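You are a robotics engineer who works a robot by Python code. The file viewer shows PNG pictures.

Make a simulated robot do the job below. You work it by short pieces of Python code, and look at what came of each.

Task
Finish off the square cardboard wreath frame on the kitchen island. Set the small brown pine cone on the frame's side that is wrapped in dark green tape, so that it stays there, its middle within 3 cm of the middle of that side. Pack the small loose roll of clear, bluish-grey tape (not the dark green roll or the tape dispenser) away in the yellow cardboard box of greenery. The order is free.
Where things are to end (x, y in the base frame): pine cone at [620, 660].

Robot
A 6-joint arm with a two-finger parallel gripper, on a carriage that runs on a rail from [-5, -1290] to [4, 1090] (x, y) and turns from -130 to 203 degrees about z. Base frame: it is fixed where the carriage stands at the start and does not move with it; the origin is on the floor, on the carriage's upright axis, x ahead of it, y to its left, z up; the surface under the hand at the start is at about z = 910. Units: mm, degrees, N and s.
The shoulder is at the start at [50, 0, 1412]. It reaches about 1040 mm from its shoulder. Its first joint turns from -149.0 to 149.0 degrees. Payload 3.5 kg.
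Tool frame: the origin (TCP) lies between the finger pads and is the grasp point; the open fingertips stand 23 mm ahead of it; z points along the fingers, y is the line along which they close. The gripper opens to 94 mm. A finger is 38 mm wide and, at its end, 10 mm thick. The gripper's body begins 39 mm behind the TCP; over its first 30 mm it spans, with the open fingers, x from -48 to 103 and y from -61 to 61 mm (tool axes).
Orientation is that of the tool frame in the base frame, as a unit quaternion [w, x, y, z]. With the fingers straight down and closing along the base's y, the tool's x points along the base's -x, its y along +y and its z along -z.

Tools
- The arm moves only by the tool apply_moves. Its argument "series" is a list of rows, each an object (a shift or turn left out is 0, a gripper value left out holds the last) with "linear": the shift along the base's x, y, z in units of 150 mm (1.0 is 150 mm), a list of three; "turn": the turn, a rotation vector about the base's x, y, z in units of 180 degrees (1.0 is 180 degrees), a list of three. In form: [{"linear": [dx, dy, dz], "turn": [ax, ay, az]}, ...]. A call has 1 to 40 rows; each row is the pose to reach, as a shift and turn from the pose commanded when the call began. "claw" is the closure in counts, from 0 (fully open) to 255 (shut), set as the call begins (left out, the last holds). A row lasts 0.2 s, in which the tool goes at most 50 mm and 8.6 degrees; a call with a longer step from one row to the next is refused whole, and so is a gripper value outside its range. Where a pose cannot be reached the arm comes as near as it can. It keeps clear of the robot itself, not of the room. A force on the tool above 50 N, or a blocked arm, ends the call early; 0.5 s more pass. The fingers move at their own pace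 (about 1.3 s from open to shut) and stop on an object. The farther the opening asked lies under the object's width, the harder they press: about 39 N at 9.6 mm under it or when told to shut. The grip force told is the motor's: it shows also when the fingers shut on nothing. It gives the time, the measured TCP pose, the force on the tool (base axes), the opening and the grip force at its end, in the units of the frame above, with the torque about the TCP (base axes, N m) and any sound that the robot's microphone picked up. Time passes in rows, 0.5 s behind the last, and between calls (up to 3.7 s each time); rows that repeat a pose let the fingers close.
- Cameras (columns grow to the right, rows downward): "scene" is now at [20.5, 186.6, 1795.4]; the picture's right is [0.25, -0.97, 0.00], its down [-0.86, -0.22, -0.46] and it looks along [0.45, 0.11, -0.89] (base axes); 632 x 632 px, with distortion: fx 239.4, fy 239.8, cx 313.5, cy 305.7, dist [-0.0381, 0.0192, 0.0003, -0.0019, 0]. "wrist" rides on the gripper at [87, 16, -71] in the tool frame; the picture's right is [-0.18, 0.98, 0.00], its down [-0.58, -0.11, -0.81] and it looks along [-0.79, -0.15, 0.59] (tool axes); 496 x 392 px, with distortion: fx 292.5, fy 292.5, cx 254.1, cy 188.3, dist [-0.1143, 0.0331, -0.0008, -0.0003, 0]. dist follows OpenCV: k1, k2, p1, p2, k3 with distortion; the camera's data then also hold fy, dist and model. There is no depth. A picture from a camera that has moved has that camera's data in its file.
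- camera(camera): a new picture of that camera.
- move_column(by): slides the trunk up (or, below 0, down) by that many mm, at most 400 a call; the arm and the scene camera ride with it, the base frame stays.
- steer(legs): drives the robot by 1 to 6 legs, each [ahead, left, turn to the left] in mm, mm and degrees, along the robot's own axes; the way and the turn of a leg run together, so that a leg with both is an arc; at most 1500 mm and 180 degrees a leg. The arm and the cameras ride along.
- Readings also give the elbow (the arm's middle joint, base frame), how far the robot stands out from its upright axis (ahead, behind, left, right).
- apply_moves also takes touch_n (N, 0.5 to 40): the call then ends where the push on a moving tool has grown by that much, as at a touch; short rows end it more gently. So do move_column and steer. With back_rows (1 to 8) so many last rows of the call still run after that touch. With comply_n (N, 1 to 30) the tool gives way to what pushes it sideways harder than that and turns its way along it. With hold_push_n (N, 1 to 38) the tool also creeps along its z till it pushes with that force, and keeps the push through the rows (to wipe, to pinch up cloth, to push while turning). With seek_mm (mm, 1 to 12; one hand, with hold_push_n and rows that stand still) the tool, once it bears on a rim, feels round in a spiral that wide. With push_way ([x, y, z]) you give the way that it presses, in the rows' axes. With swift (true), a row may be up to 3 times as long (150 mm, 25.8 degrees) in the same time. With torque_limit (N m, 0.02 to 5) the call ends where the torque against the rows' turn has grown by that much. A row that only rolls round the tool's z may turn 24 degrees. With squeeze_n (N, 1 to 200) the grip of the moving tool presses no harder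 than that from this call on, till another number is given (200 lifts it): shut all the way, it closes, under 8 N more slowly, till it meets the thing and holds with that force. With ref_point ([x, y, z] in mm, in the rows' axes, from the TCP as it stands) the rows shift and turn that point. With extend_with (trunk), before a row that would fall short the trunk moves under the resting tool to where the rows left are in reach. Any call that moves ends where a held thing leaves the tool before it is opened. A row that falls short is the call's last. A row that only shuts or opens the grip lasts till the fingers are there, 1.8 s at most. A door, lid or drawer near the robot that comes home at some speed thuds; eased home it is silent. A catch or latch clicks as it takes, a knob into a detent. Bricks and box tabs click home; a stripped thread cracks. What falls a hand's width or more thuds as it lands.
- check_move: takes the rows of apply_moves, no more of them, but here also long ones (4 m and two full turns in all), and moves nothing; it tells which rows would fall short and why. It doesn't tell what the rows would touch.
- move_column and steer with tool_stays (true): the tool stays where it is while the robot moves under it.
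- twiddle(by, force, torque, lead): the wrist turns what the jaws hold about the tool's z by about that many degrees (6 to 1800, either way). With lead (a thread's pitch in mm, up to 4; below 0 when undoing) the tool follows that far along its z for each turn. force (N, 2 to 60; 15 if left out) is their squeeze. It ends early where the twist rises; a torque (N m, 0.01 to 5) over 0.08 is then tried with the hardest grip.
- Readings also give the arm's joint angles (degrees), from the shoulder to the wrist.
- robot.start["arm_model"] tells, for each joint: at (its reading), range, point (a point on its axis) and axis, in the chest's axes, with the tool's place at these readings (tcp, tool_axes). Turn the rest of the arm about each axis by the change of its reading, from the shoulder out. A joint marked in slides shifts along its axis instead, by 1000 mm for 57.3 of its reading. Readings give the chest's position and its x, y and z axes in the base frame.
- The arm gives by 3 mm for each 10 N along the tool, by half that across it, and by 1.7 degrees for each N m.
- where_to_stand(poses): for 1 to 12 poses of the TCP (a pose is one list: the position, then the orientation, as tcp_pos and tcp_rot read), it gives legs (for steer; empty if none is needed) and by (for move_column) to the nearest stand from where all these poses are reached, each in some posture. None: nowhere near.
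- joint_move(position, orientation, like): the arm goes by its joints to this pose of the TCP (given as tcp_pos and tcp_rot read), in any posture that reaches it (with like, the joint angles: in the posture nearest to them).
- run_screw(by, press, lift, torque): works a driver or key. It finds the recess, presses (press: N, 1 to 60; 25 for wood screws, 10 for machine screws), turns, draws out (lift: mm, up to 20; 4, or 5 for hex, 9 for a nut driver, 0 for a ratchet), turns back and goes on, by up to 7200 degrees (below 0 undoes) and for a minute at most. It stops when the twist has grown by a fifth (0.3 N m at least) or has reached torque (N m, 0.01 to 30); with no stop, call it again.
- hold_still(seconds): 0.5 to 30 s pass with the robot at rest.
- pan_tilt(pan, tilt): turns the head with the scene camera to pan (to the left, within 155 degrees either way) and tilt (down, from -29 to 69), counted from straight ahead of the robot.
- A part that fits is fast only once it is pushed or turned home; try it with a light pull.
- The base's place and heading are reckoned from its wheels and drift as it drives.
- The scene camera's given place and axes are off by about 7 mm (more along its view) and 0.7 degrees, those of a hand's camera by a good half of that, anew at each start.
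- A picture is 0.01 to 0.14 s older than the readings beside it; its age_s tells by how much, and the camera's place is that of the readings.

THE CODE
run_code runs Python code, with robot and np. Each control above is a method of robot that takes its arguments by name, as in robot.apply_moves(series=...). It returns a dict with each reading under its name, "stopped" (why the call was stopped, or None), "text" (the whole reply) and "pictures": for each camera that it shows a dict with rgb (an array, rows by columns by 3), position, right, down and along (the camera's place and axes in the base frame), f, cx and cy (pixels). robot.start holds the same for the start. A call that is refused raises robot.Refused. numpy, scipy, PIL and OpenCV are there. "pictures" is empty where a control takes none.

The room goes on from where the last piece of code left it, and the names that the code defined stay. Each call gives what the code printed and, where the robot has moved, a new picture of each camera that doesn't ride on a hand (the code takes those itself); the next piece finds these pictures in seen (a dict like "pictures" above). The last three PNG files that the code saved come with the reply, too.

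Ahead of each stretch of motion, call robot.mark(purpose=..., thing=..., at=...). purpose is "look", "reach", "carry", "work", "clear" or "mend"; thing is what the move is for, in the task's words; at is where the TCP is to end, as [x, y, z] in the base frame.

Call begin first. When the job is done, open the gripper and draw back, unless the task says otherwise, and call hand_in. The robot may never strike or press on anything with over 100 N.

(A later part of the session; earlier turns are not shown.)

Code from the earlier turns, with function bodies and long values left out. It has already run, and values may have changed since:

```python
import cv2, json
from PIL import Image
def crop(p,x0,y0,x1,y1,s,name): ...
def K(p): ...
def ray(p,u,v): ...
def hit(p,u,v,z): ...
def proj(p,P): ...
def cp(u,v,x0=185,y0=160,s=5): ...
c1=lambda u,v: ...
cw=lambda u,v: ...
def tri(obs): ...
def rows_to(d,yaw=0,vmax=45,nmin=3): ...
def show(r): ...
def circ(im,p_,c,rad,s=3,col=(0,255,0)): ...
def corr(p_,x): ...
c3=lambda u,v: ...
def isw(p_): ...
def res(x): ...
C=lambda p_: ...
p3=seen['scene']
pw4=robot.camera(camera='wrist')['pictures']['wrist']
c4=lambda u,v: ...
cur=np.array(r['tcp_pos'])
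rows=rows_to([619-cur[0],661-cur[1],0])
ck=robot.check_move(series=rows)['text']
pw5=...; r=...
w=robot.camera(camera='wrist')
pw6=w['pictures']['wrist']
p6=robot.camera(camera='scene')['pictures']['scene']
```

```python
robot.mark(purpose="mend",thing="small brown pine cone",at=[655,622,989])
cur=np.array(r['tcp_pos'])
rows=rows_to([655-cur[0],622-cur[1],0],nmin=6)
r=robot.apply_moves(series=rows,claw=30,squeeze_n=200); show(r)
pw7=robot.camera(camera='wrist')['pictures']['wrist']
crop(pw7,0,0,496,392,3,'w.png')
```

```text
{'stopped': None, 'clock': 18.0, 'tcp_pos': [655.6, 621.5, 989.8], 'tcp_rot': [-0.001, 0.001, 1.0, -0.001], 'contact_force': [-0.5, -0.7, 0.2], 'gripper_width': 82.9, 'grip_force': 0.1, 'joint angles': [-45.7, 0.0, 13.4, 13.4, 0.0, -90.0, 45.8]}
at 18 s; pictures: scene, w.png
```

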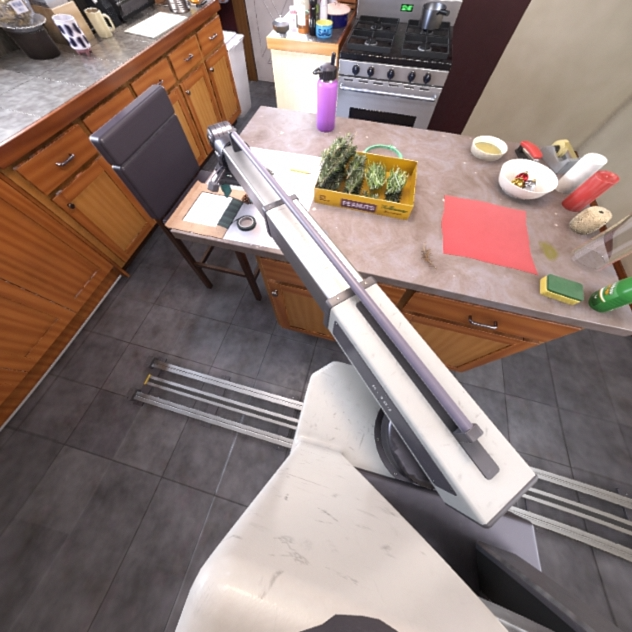

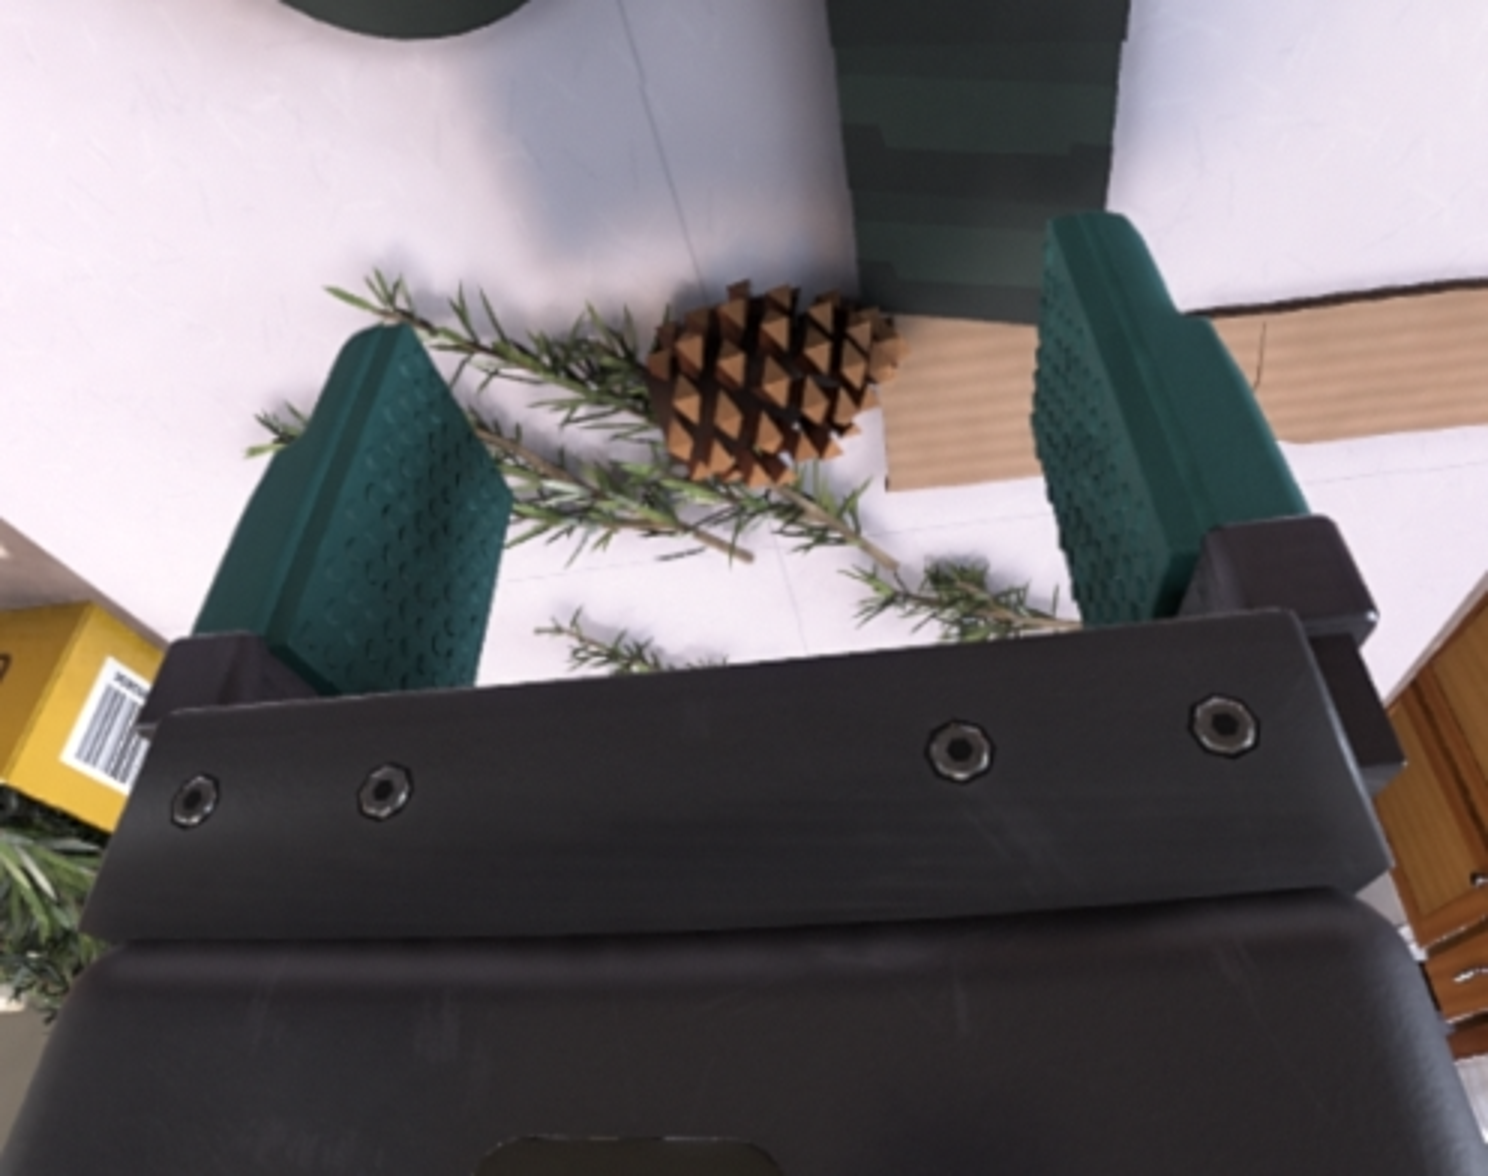

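```python
pw7b=robot.camera(camera='wrist')['pictures']['wrist']
print('diff',np.abs(pw7b['rgb'][90:165,210:305].astype(float)-pw7['rgb'][90:165,210:305]).mean())
for z in (925,930,935):
    print(z,'tip',hit(C(pw7),*c3(905,340),z),'base',hit(C(pw7),*c3(655,405),z),'w1',hit(C(pw7),*c3(742,281),z),'w2',hit(C(pw7),*c3(765,486),z),'mid',hit(C(pw7),*c3(752,385),z))
def top(p_,x0,x1,y0,y1,z,s=5,grid=20):
    xs=np.arange(x1,x0,-1/s);ys=np.arange(y1,y0,-1/s)
    XX,YY=np.meshgrid(xs,ys,indexing='ij');P=np.c_[XX.ravel(),YY.ravel(),np.full(XX.size,z)]
    q=C(p_);M=np.array([q['right'],q['down'],q['along']]);c=(P-q['position'])@M.T
    a=c[:,0]/c[:,2];b=c[:,1]/c[:,2];r2=a*a+b*b;k1,k2,p1_,p2_,_=q['dist'];f=1+k1*r2+k2*r2*r2
    u=(a*f+2*p1_*a*b+p2_*(r2+2*a*a))*q['f']+q['cx'];v=(b*f+p1_*(r2+2*b*b)+2*p2_*a*b)*q['fy']+q['cy']
    u[c[:,2]<=0]=-1
    im=cv2.remap(p_['rgb'],u.reshape(XX.shape).astype('f4'),v.reshape(XX.shape).astype('f4'),cv2.INTER_CUBIC)
    for x in range(int(np.ceil(x0/grid))*grid,x1,grid):
        yy=int((x1-x)*s);cv2.putText(im,str(x),(0,yy),0,.45,(255,0,0),1)
        for y in range(int(np.ceil(y0/grid))*grid,y1,grid): cv2.drawMarker(im,(int((y1-y)*s),yy),(255,0,0),0,6)
    for y in range(int(np.ceil(y0/grid))*grid,y1,grid): cv2.putText(im,str(y),(int((y1-y)*s)-12,12),0,.45,(255,0,0),1)
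    return im
Image.fromarray(top(pw7,600,800,500,720,915)).save('a.png')
Image.fromarray(np.hstack([top(p3,520,820,480,740,916,3),top(pw5,520,820,480,740,916,3)])).save('b.png')
print('sprig tipA',tri([(C(pw6),c3(341,450)),(C(pw7),c3(326,288))]),'needle',tri([(C(pw6),c3(467,445)),(C(pw7),c3(480,289))]),'stem',tri([(C(pw6),c3(455,483)),(C(pw7),c3(462,342))]))
print('frame corner',tri([(C(pw6),c3(1113,553)),(C(pw7),c3(1255,388))]))
for z in (922,926,930): print('roll',z,hit(C(pw6),*c3(415,281),z),hit(C(pw7),*c3(410,39),z))
crop(pw7,190,70,330,200,9,'c.png')
```

```text
diff 6.925239766081871
925 tip [687.78 646.89 925.  ] base [695.33 594.26 925.  ] w1 [668.56 618.42 925.  ] w2 [724.97 612.22 925.  ] mid [693.77 615.3  925.  ]
930 tip [683.57 646.61 930.  ] base [690.83 595.93 930.  ] w1 [665.05 619.19 930.  ] w2 [719.38 613.22 930.  ] mid [689.33 616.19 930.  ]
935 tip [679.36 646.33 935.  ] base [686.34 597.59 935.  ] w1 [661.55 619.96 935.  ] w2 [713.79 614.22 935.  ] mid [684.9  617.08 935.  ]
sprig tipA [655.56 539.95 922.15] needle [667.05 565.14 914.69] stem [678.19 556.4  915.63]
frame corner [690.43 707.96 948.75]
roll 922 [616.71 579.62 922.  ] [617.34 577.73 922.  ]
roll 926 [614.26 581.98 926.  ] [616.07 579.51 926.  ]
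roll 930 [611.82 584.34 930.  ] [614.81 581.28 930.  ]
at 18 s; pictures: a.png, b.png, c.png
```

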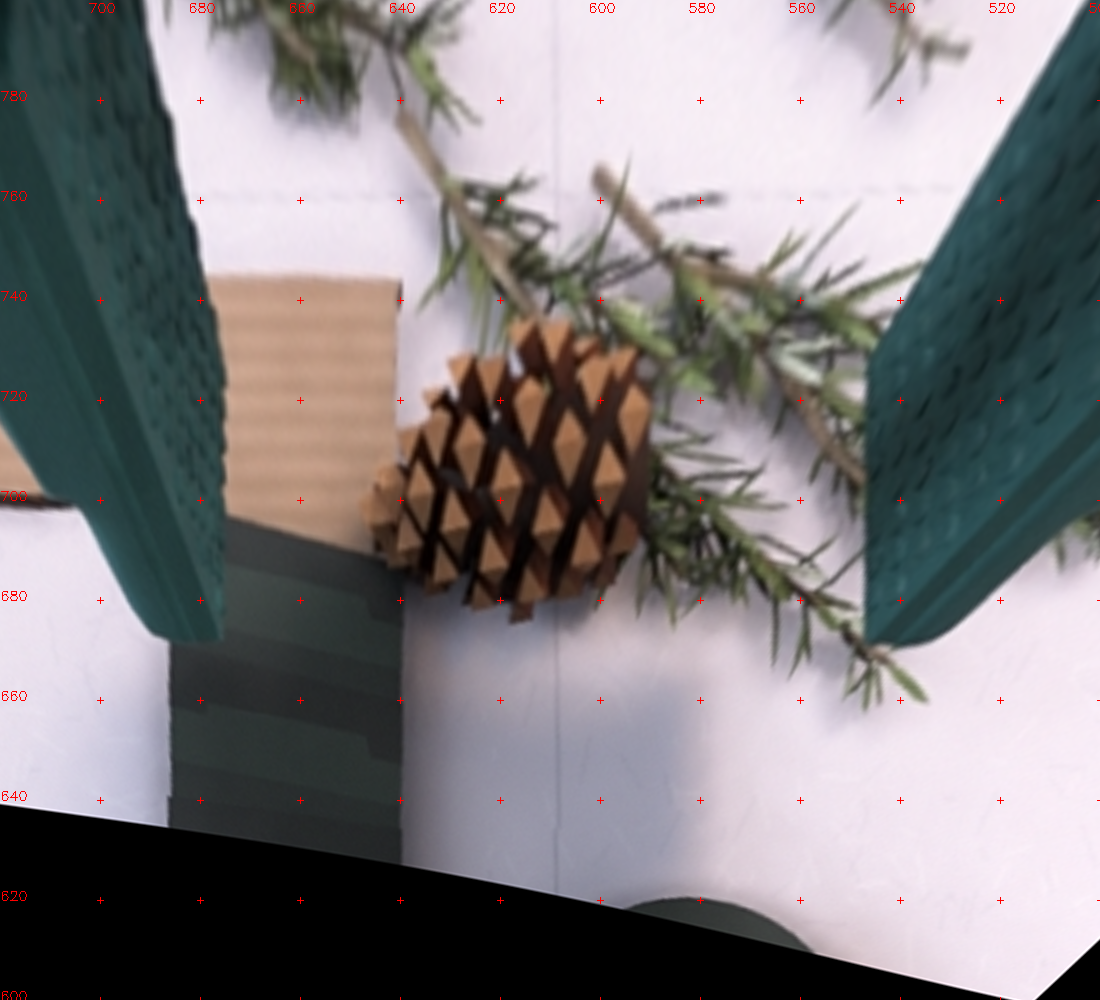

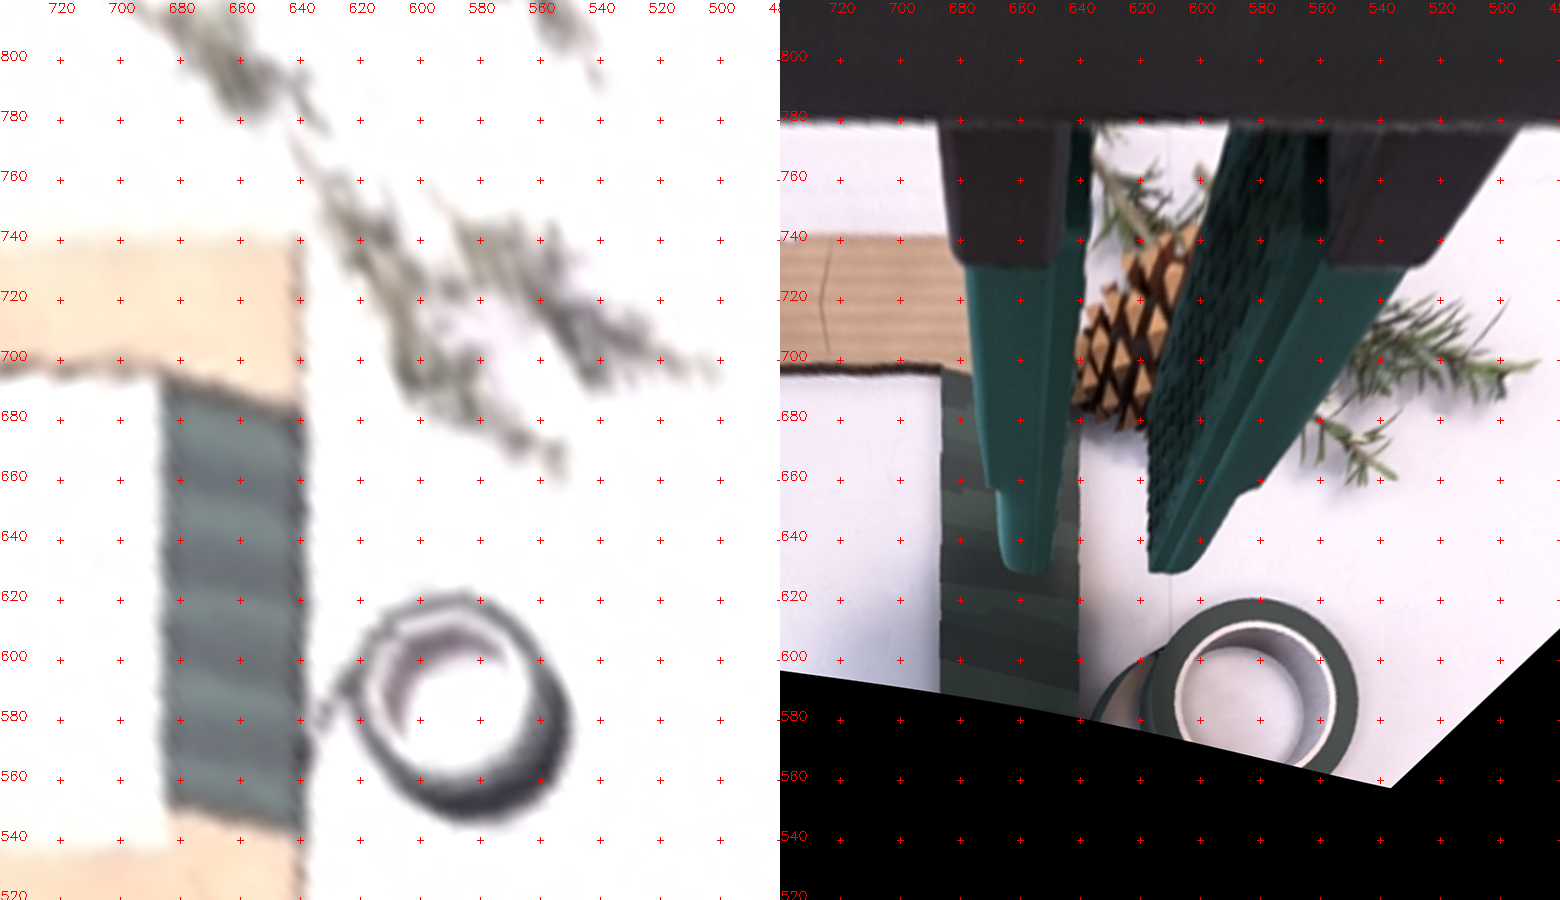

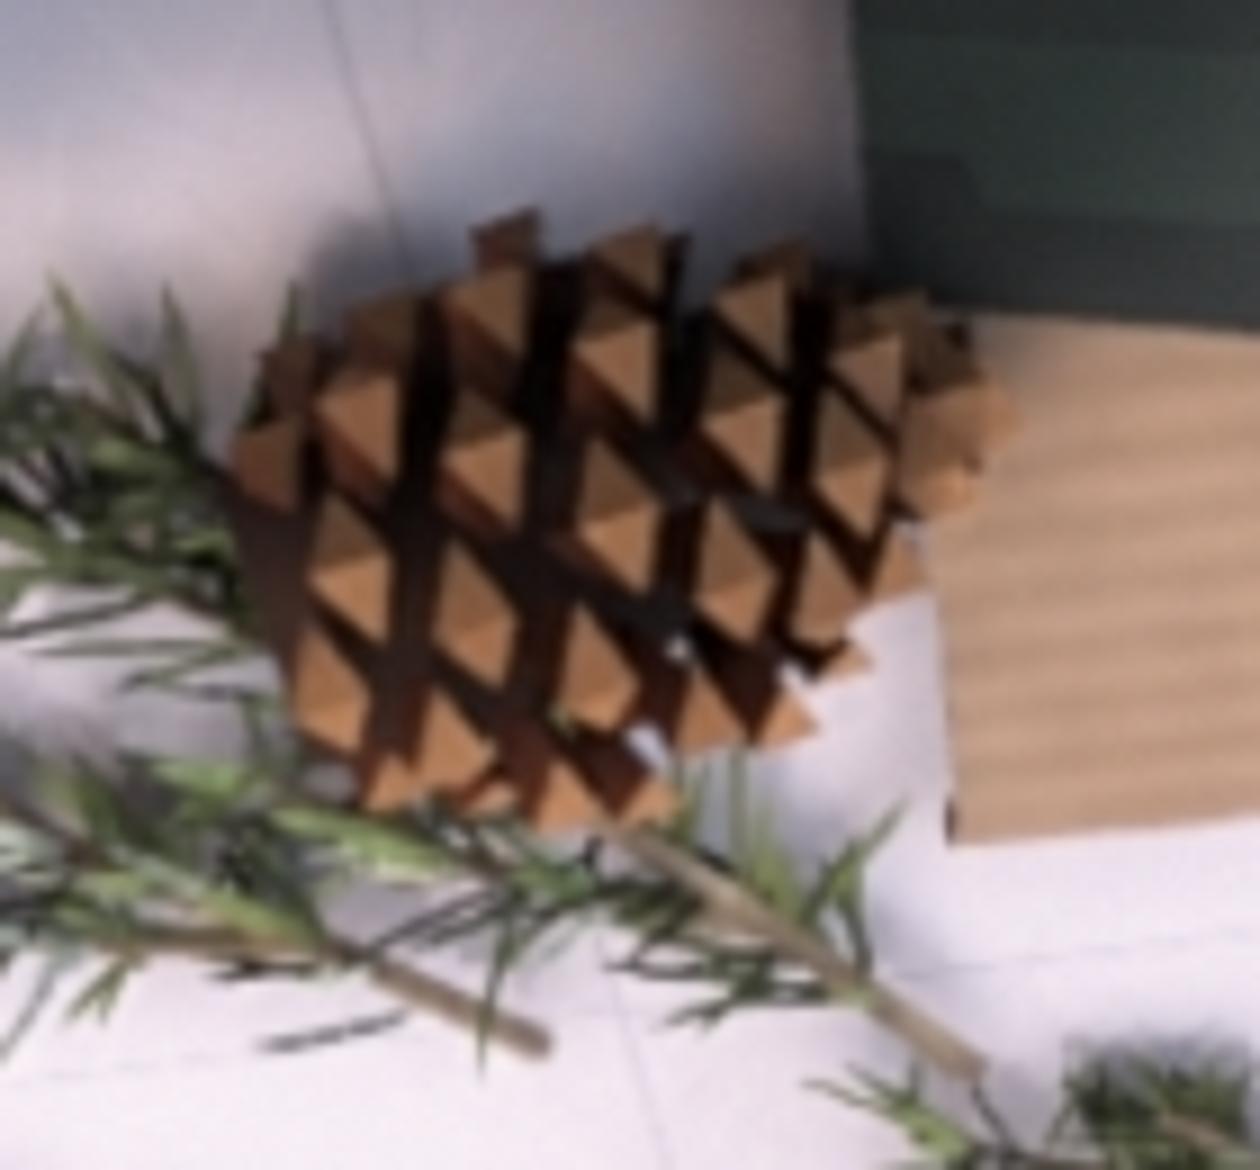

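```python
cur=np.array(r['tcp_pos'])
for tgt in ([686,614],[689,616],[692,618],[695,620]):
    print(tgt,robot.check_move(series=rows_to([tgt[0]-cur[0],tgt[1]-cur[1],0],yaw=92))['text'])
```

```text
[686, 614] would fall short: row 9, 10, 11, 12, 13, 14, 15, 16, 17, 18 (row 9: joint 2, 3 at its end (1 is at the shoulder); short by 3.0 mm and 4.0 degrees; no clear posture reaches the last pose from here; with extend_with the robot looks for a place from which the rows are in reach)
[689, 616] would fall short: row 8, 9, 10, 11, 12, 13, 14, 15, 16, 17, 18 (row 8: joint 2, 3 at its end (1 is at the shoulder); short by 3.0 mm and 4.0 degrees; no clear posture reaches the last pose from here; with extend_with the robot looks for a place from which the rows are in reach)
[692, 618] would fall short: row 7, 8, 9, 10, 11, 12, 13, 14, 15, 16, 17, 18 (row 7: joint 2, 3 at its end (1 is at the shoulder); short by 3.0 mm and 4.0 degrees; no clear posture reaches the last pose from here; with extend_with the robot looks for a place from which the rows are in reach)
[695, 620] would fall short: row 7, 8, 9, 10, 11, 12, 13, 14, 15, 16, 17, 18 (row 7: joint 2, 3 at its end (1 is at the shoulder); short by 5.0 mm and 7.0 degrees; no clear posture reaches the last pose from here; with extend_with the robot looks for a place from which the rows are in reach)
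at 18 s; pictures: scene
```

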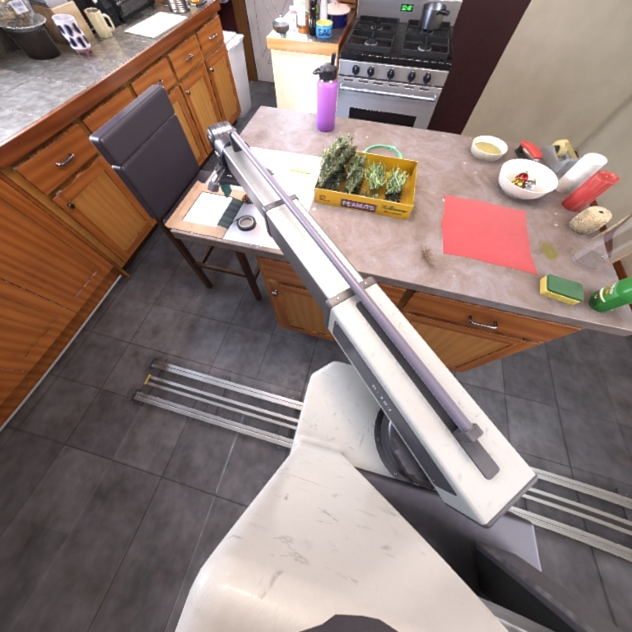

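```python
robot.mark(purpose="mend",thing="small brown pine cone",at=[689,616,990])
r=robot.steer(legs=[[0,100,0]],tool_stays=True); print(r['text'])
cur=np.array(r['tcp_pos'])
rows=rows_to([689-cur[0],616-cur[1],0],yaw=92)
ck=robot.check_move(series=rows)['text'];print(ck)
if ck.startswith('every') and r['stopped'] is None:
    r=robot.apply_moves(series=rows,claw=90); show(r)
    pw8=robot.camera(camera='wrist')['pictures']['wrist']
    crop(pw8,0,0,496,392,3,'w.png')
```

```text
clock: 20.5
tcp_pos: [655.4, 621.6, 989.7]
tcp_rot: [-0.001, 0.001, 1.0, -0.001]
contact_force: [-0.3, -0.7, 0.0]
ft_torque: [0.02, -0.02, -0.02]
gripper_width: 82.9
grip_force: 0.0
joint angles: [-40.7, 0.0, 11.4, 11.4, 0.0, -90.0, 40.8]
elbow: [582.0, 558.3, 1159.6]
trunk travel left (down, up): [-686.0, 284.0]
robot x, y, heading: [3.9, 100.7, -0.1]
stands out: [708.0, 219.0, 1200.0, 1600.0]
chest position: [-0.4, 100.5, 1161.8]
chest axes: [[1.0, 0.0, 0.0], [0.0, 1.0, -0.0001], [0.0, 0.0001, 1.0]]
head pan, tilt: [14.2, 62.5]
every row is in reach
{'stopped': None, 'clock': 24.4, 'tcp_pos': [688.2, 616.0, 990.1], 'tcp_rot': [-0.001, 0.719, -0.695, 0.0], 'contact_force': [0.4, 0.5, -0.2], 'gripper_width': 61.2, 'grip_force': 0.1, 'joint angles': [-38.9, 0.0, 12.1, 12.1, 0.0, -89.8, -53.2]}
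at 24 s; pictures: scene, w.png
```

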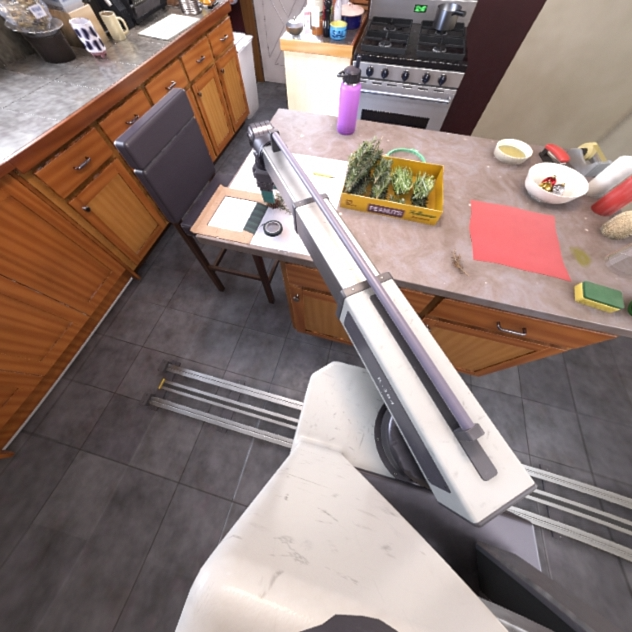

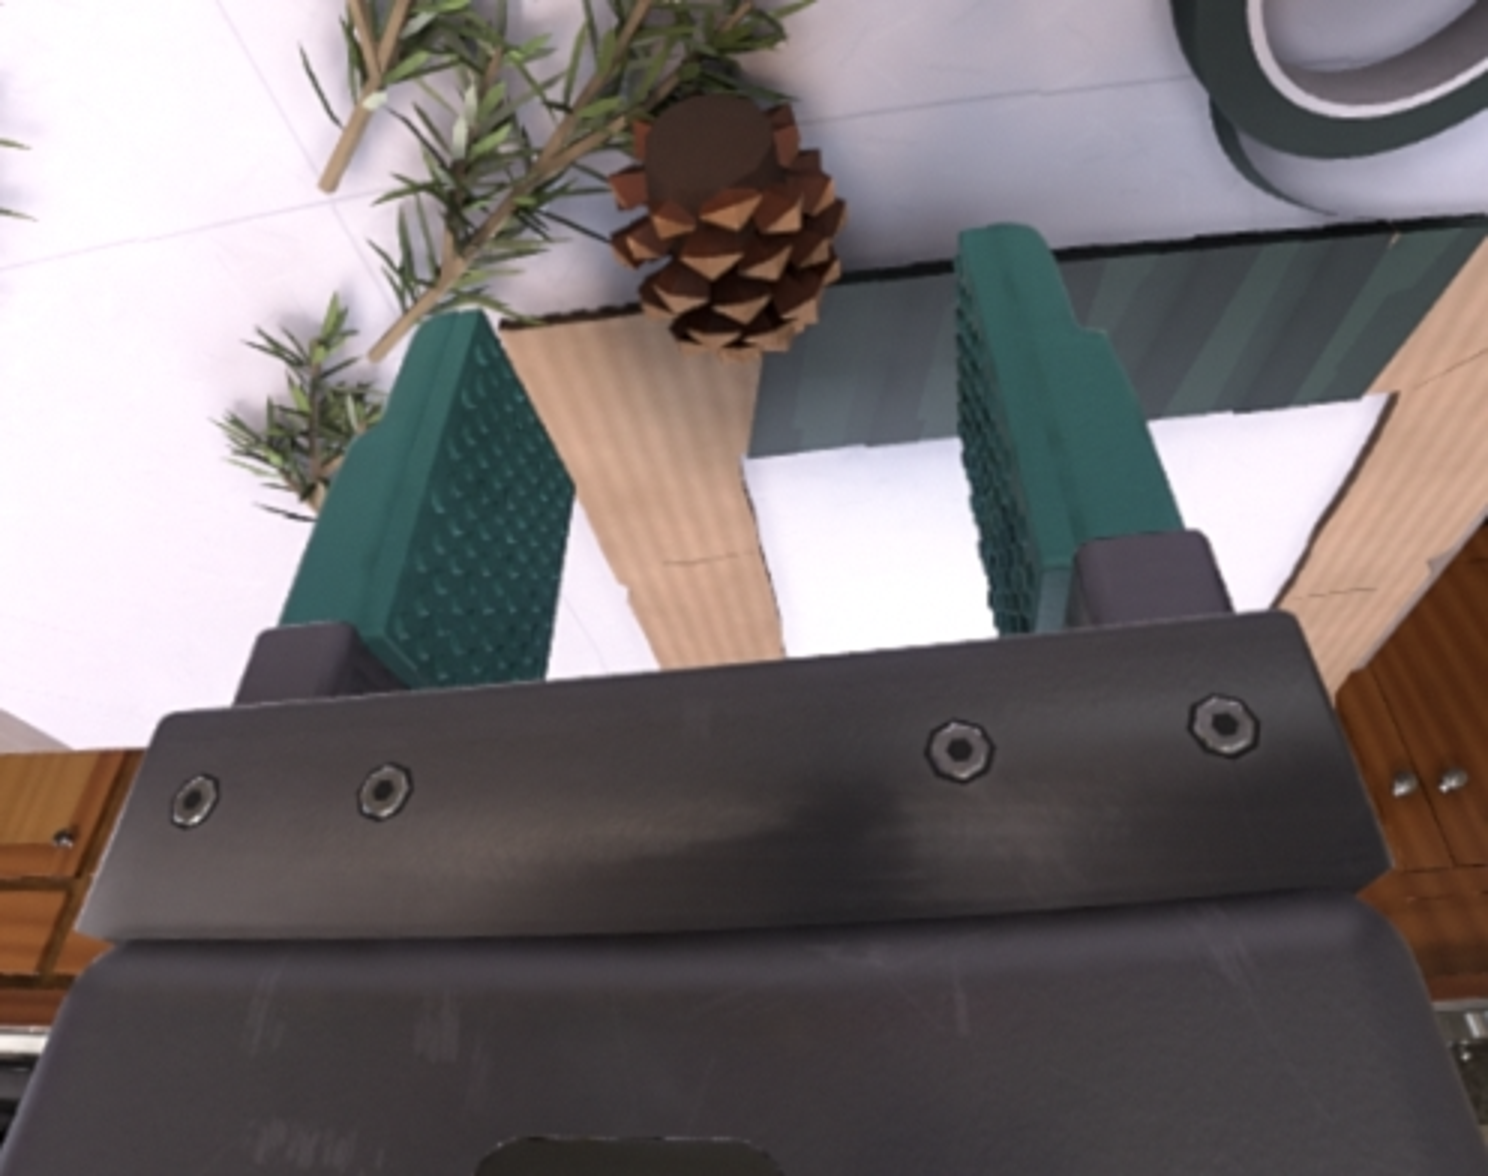

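```python
def t2(a,b):
    P=tri([(C(pw7),c3(*a)),(C(pw8),c3(*b))]); return P,(proj(C(pw7),P)[0]+.5)*3-a,(proj(C(pw8),P)[0]+.5)*3-b
print('base',t2((657,412),(708,138)))
print('stem end',t2((896,568),(374,357)))
print('stem2 end',t2((752,558),(327,189)))
print('frame corner',t2((889,491),(499,331)))
print('green inner/outer',t2((1185,316),(746,461)))
print('fold cross',t2((777,535),(333,204)))
# stem curve by two planes
def online(uv8,a,b):
    q=C(pw7);n=np.cross(ray(q,*c3(*a)),ray(q,*c3(*b)));o=C(pw8)['position'];d=ray(C(pw8),*c3(*uv8))
    return o+d*((q['position']-o)@n)/(d@n)
for uv in((452,275),(480,240),(505,212),(545,165)): print('stem',online(uv,(785,491),(835,525)))
for z in (927,930,933): print(z,hit(C(pw8),*c3(611,240),z),hit(C(pw8),*c3(847,215),z))
print('mid',t2((752,385),(729,220)))
print('tip guess',t2((905,340),(738,330)))
Image.fromarray(top(pw8,520,780,570,720,916,4)).save('a.png')
crop(pw8,130,0,310,135,8,'c.png')
```

```text
base (array([688.99, 596.94, 933.86]), array([-0.47, -0.37]), array([-0.41,  1.99]))
stem end (array([769.92, 639.81, 919.49]), array([-1.27, -2.  ]), array([-1.08,  4.08]))
stem2 end (array([759.64, 602.08, 918.79]), array([-0.17, -0.34]), array([-0.13,  1.96]))
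frame corner (array([742.54, 640.36, 915.62]), array([-0.65, -0.97]), array([-0.43,  2.5 ]))
green inner/outer (array([703.2 , 706.08, 904.08]), array([-16.44, -18.17]), array([-7.63, 19.44]))
fold cross (array([764.94, 608.93, 909.05]), array([2.6 , 3.12]), array([ 2.81, -3.91]))
stem [744.13 622.59 919.6 ]
stem [736.12 616.63 918.99]
stem [729.48 612.01 918.82]
stem [719.57 604.82 918.27]
927 [709.87 615.77 927.  ] [669.1  617.04 927.  ]
930 [709.01 613.91 930.  ] [669.16 615.16 930.  ]
933 [708.16 612.06 933.  ] [669.22 613.27 933.  ]
mid (array([689.61, 615.3 , 928.35]), array([-3.58, -3.43]), array([-3.01,  6.3 ]))
tip guess (array([693.33, 646.86, 917.46]), array([-1.96, -2.2 ]), array([-1.33,  3.69]))
at 24 s; pictures: a.png, c.png
```

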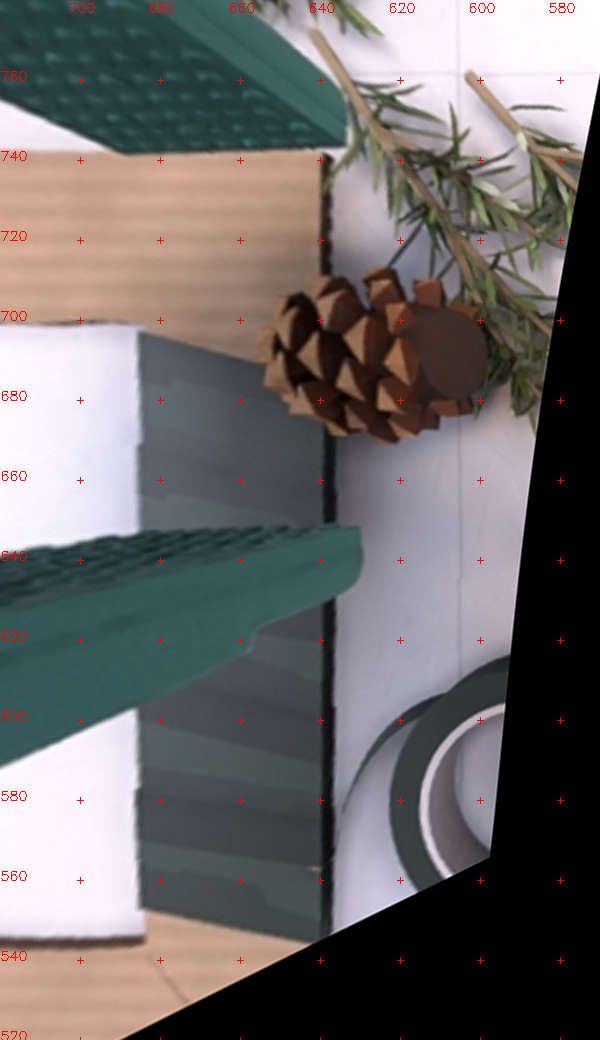

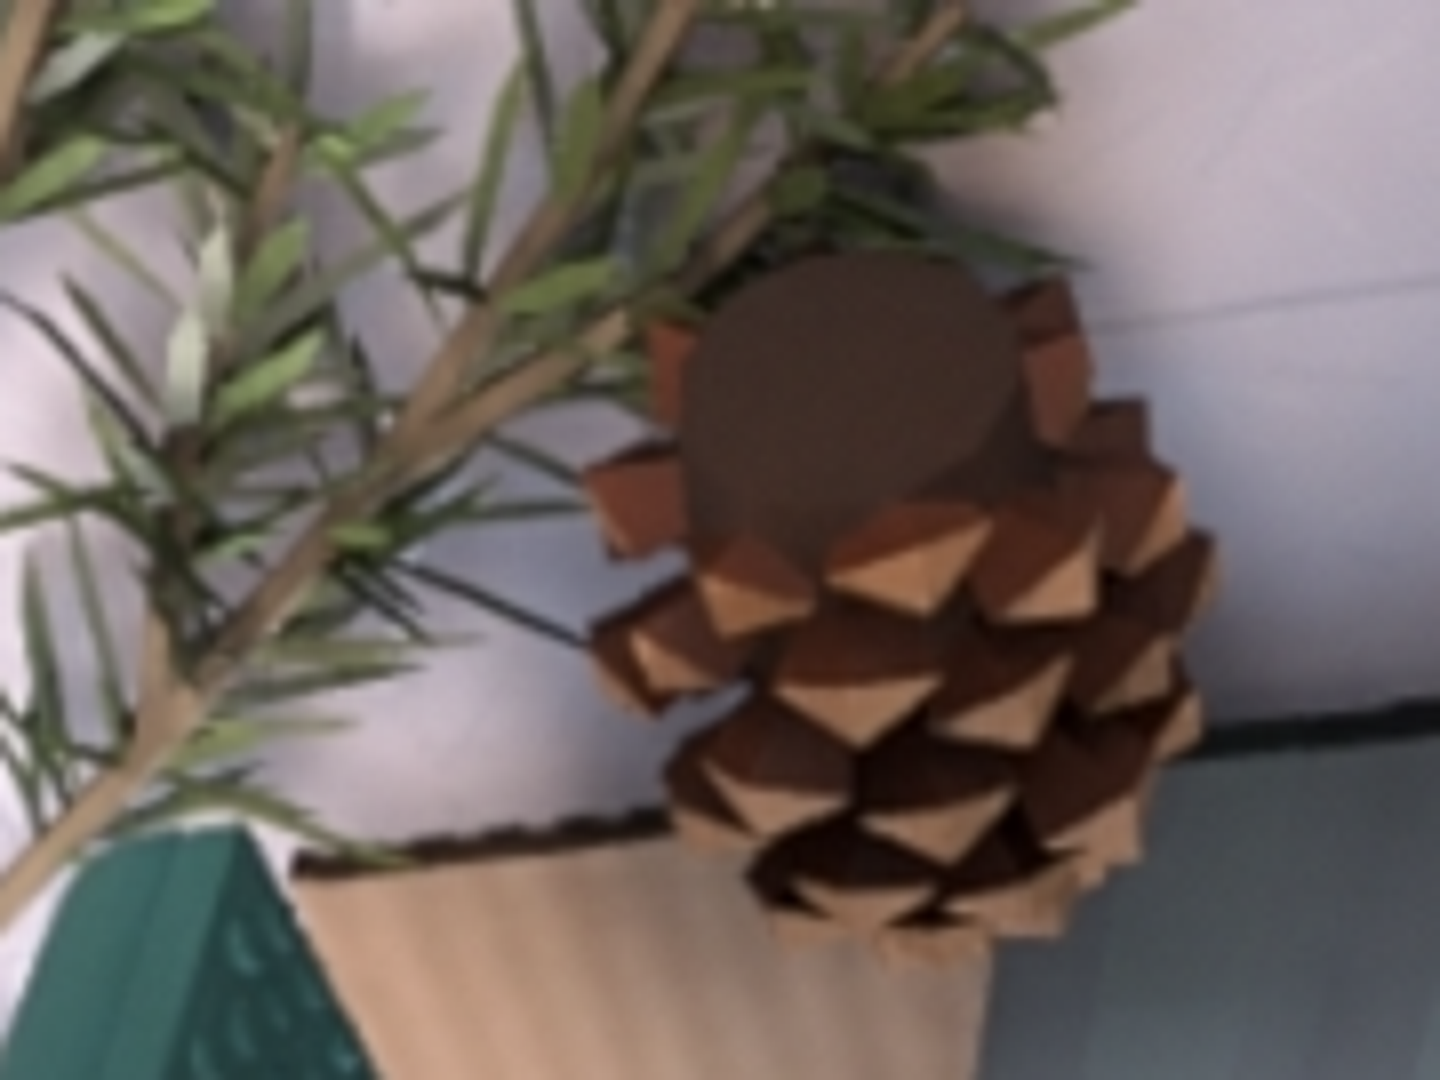

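```python
robot.mark(purpose="mend",thing="small brown pine cone",at=[689,616,942])
r=robot.move_column(by=-48,touch_n=3); show(r); print(r['chest position'],r['trunk travel left (down, up)'])
pw9=robot.camera(camera='wrist')['pictures']['wrist']
crop(pw9,0,0,496,392,3,'w.png')
```

```text
{'stopped': 'the force on the tool changed by as much as was asked; the commanded pose is now the measured one', 'clock': 27.8, 'tcp_pos': [689.7, 614.9, 945.9], 'tcp_rot': [-0.002, 0.719, -0.695, 0.001], 'contact_force': [-0.5, -0.6, 1.1], 'gripper_width': 61.4, 'grip_force': 0.0, 'joint angles': [-38.9, 0.0, 12.0, 12.0, -0.1, -89.7, -53.1]}
[-0.2, 99.7, 1116.9] [-643.0, 327.0]
at 28 s; pictures: scene, w.png
```

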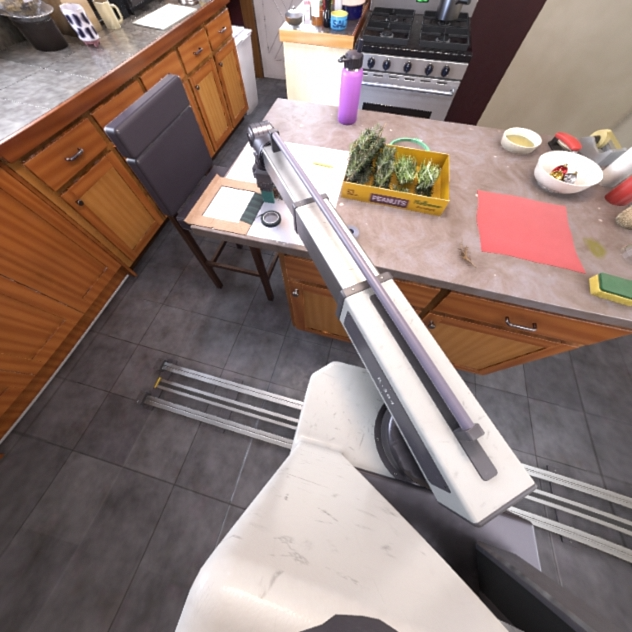

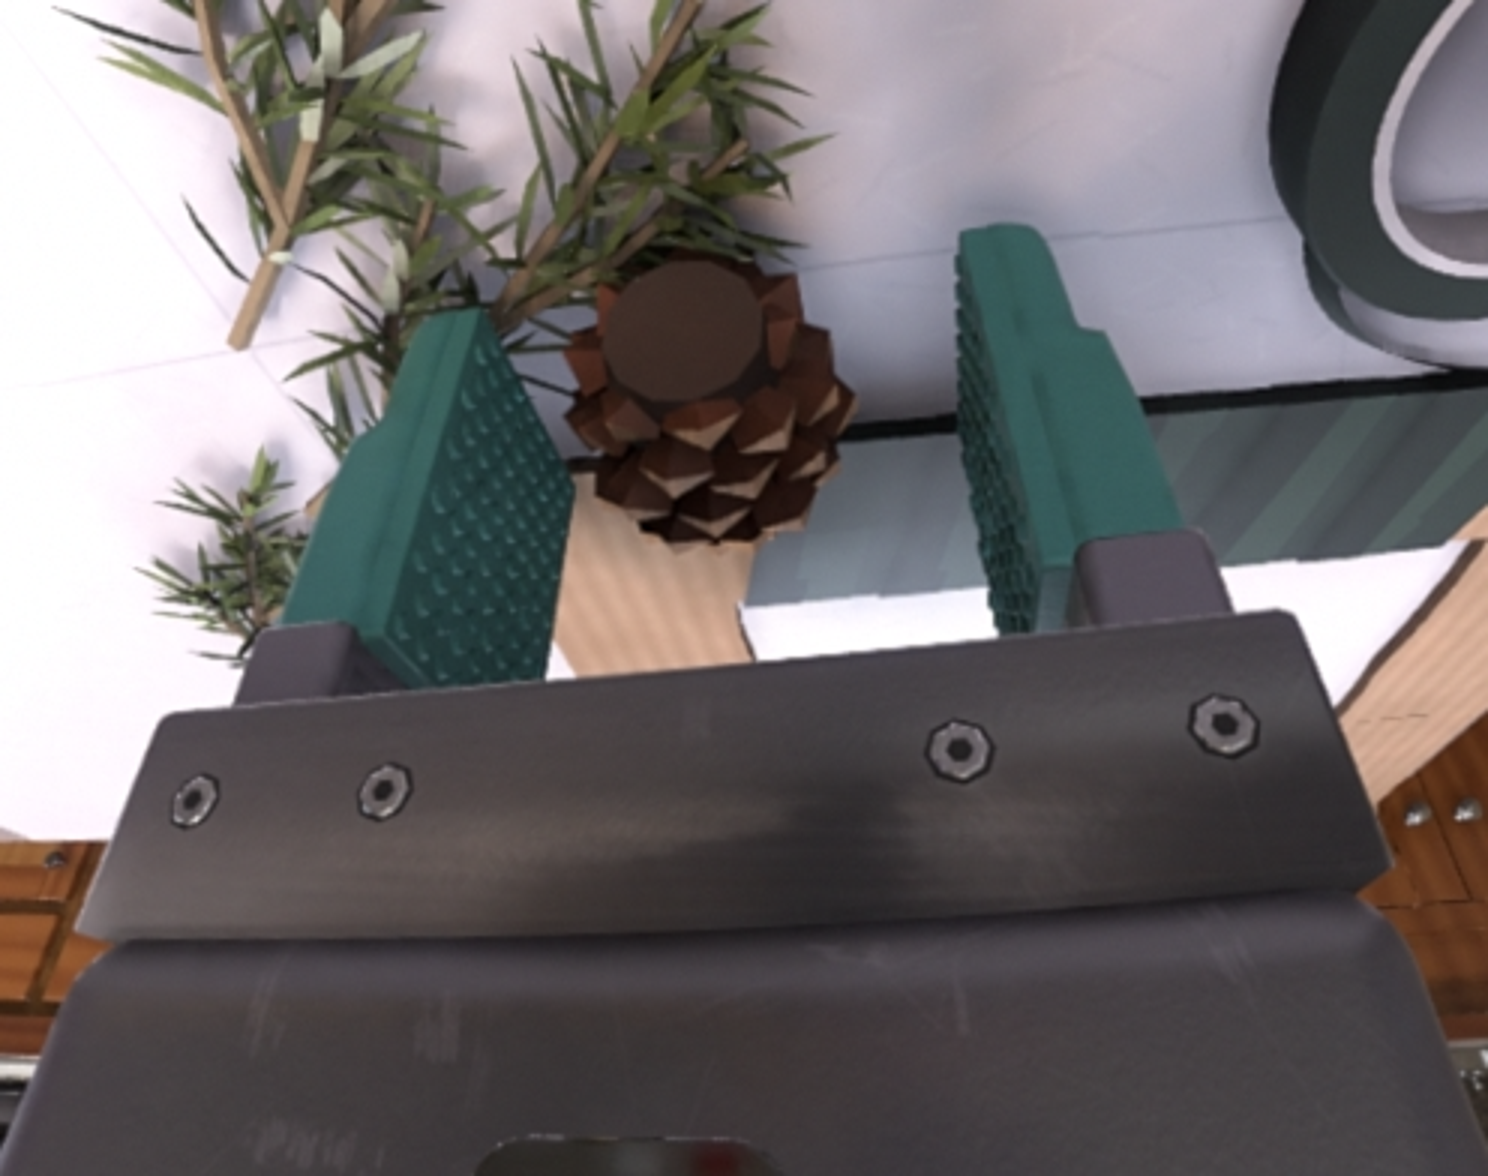

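```python
robot.mark(purpose="mend",thing="small brown pine cone",at=[690,615,946])
r=robot.apply_moves(series=[{"linear":[0,0,0]}],claw=255,squeeze_n=18); print(r['text'])
pw10=robot.camera(camera='wrist')['pictures']['wrist']
crop(pw10,0,0,496,392,3,'w.png')
```

```text
clock: 30.1
tcp_pos: [689.7, 614.5, 946.0]
tcp_rot: [0.001, 0.719, -0.695, 0.002]
contact_force: [0.0, 0.0, 0.6]
mean force: [-0.02, 0.06, 0.83]
ft_torque: [0.01, -0.03, 0.02]
gripper_width: 36.4
grip_force: 19.0
joint angles: [-38.9, 0.0, 12.1, 12.1, -0.2, -90.0, -53.1]
elbow: [610.7, 552.4, 1113.9]
joints allow a turn about the tool's z of: [220.0, -120.0]
trunk travel left (down, up): [-643.0, 327.0]
robot x, y, heading: [3.9, 100.5, -0.1]
stands out: [741.0, 219.0, 1201.0, 1600.0]
chest position: [-0.2, 99.7, 1117.0]
chest axes: [[1.0, 0.0, 0.0001], [0.0, 1.0, 0.0001], [-0.0001, -0.0001, 1.0]]
head pan, tilt: [14.2, 62.5]
at 30 s; pictures: scene, w.png
```

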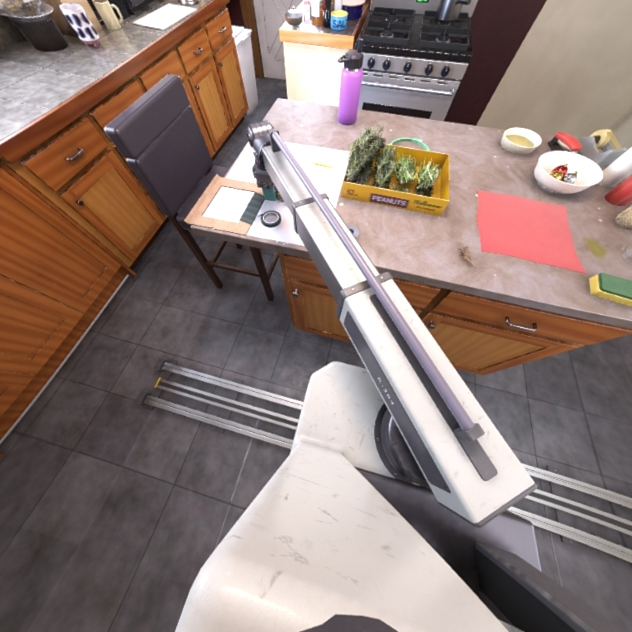

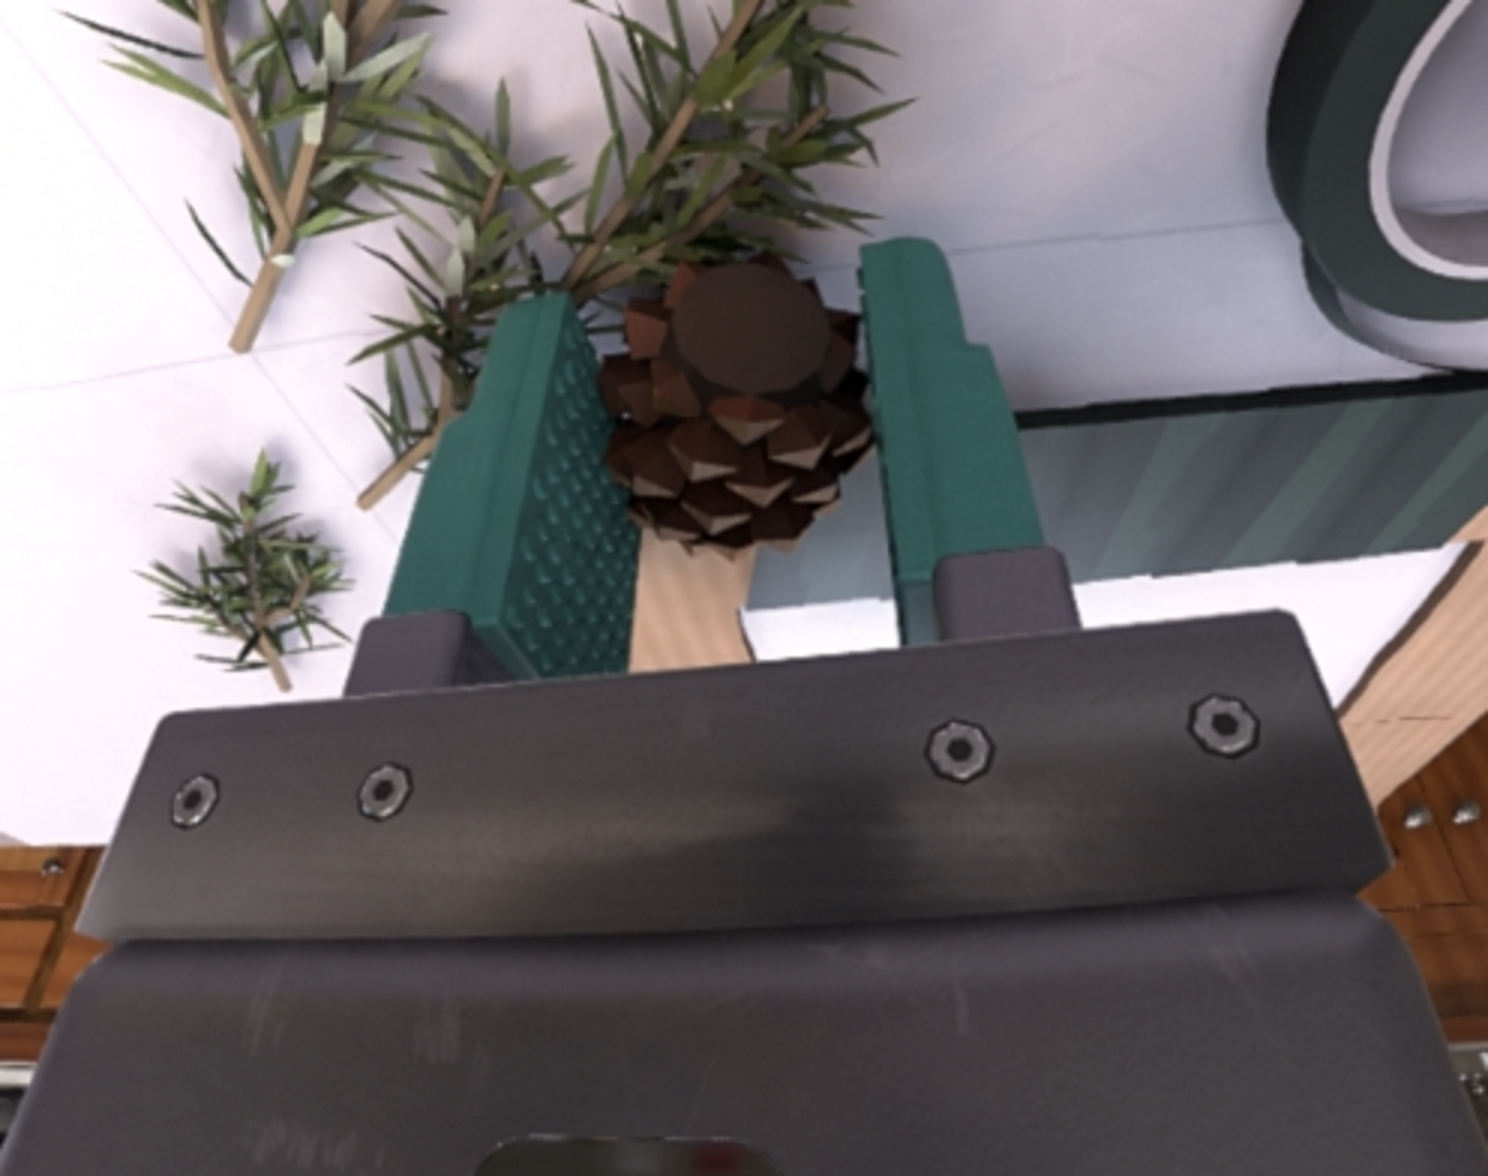

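```python
robot.mark(purpose="carry",thing="small brown pine cone",at=[620,659,950])
r=robot.move_column(by=16); show(r); print(r['chest position'],r['trunk travel left (down, up)'])
pw11=robot.camera(camera='wrist')['pictures']['wrist']
crop(pw11,0,0,496,392,3,'w.png')
```

```text
{'stopped': None, 'clock': 30.8, 'tcp_pos': [689.3, 615.4, 962.1], 'tcp_rot': [0.001, 0.719, -0.695, 0.001], 'contact_force': [-0.1, -0.1, -1.2], 'gripper_width': 36.4, 'grip_force': 18.8, 'joint angles': [-39.0, 0.0, 12.1, 12.1, -0.1, -90.1, -53.1]}
[0.4, 100.8, 1134.0] [-659.0, 311.0]
at 31 s; pictures: scene, w.png
```

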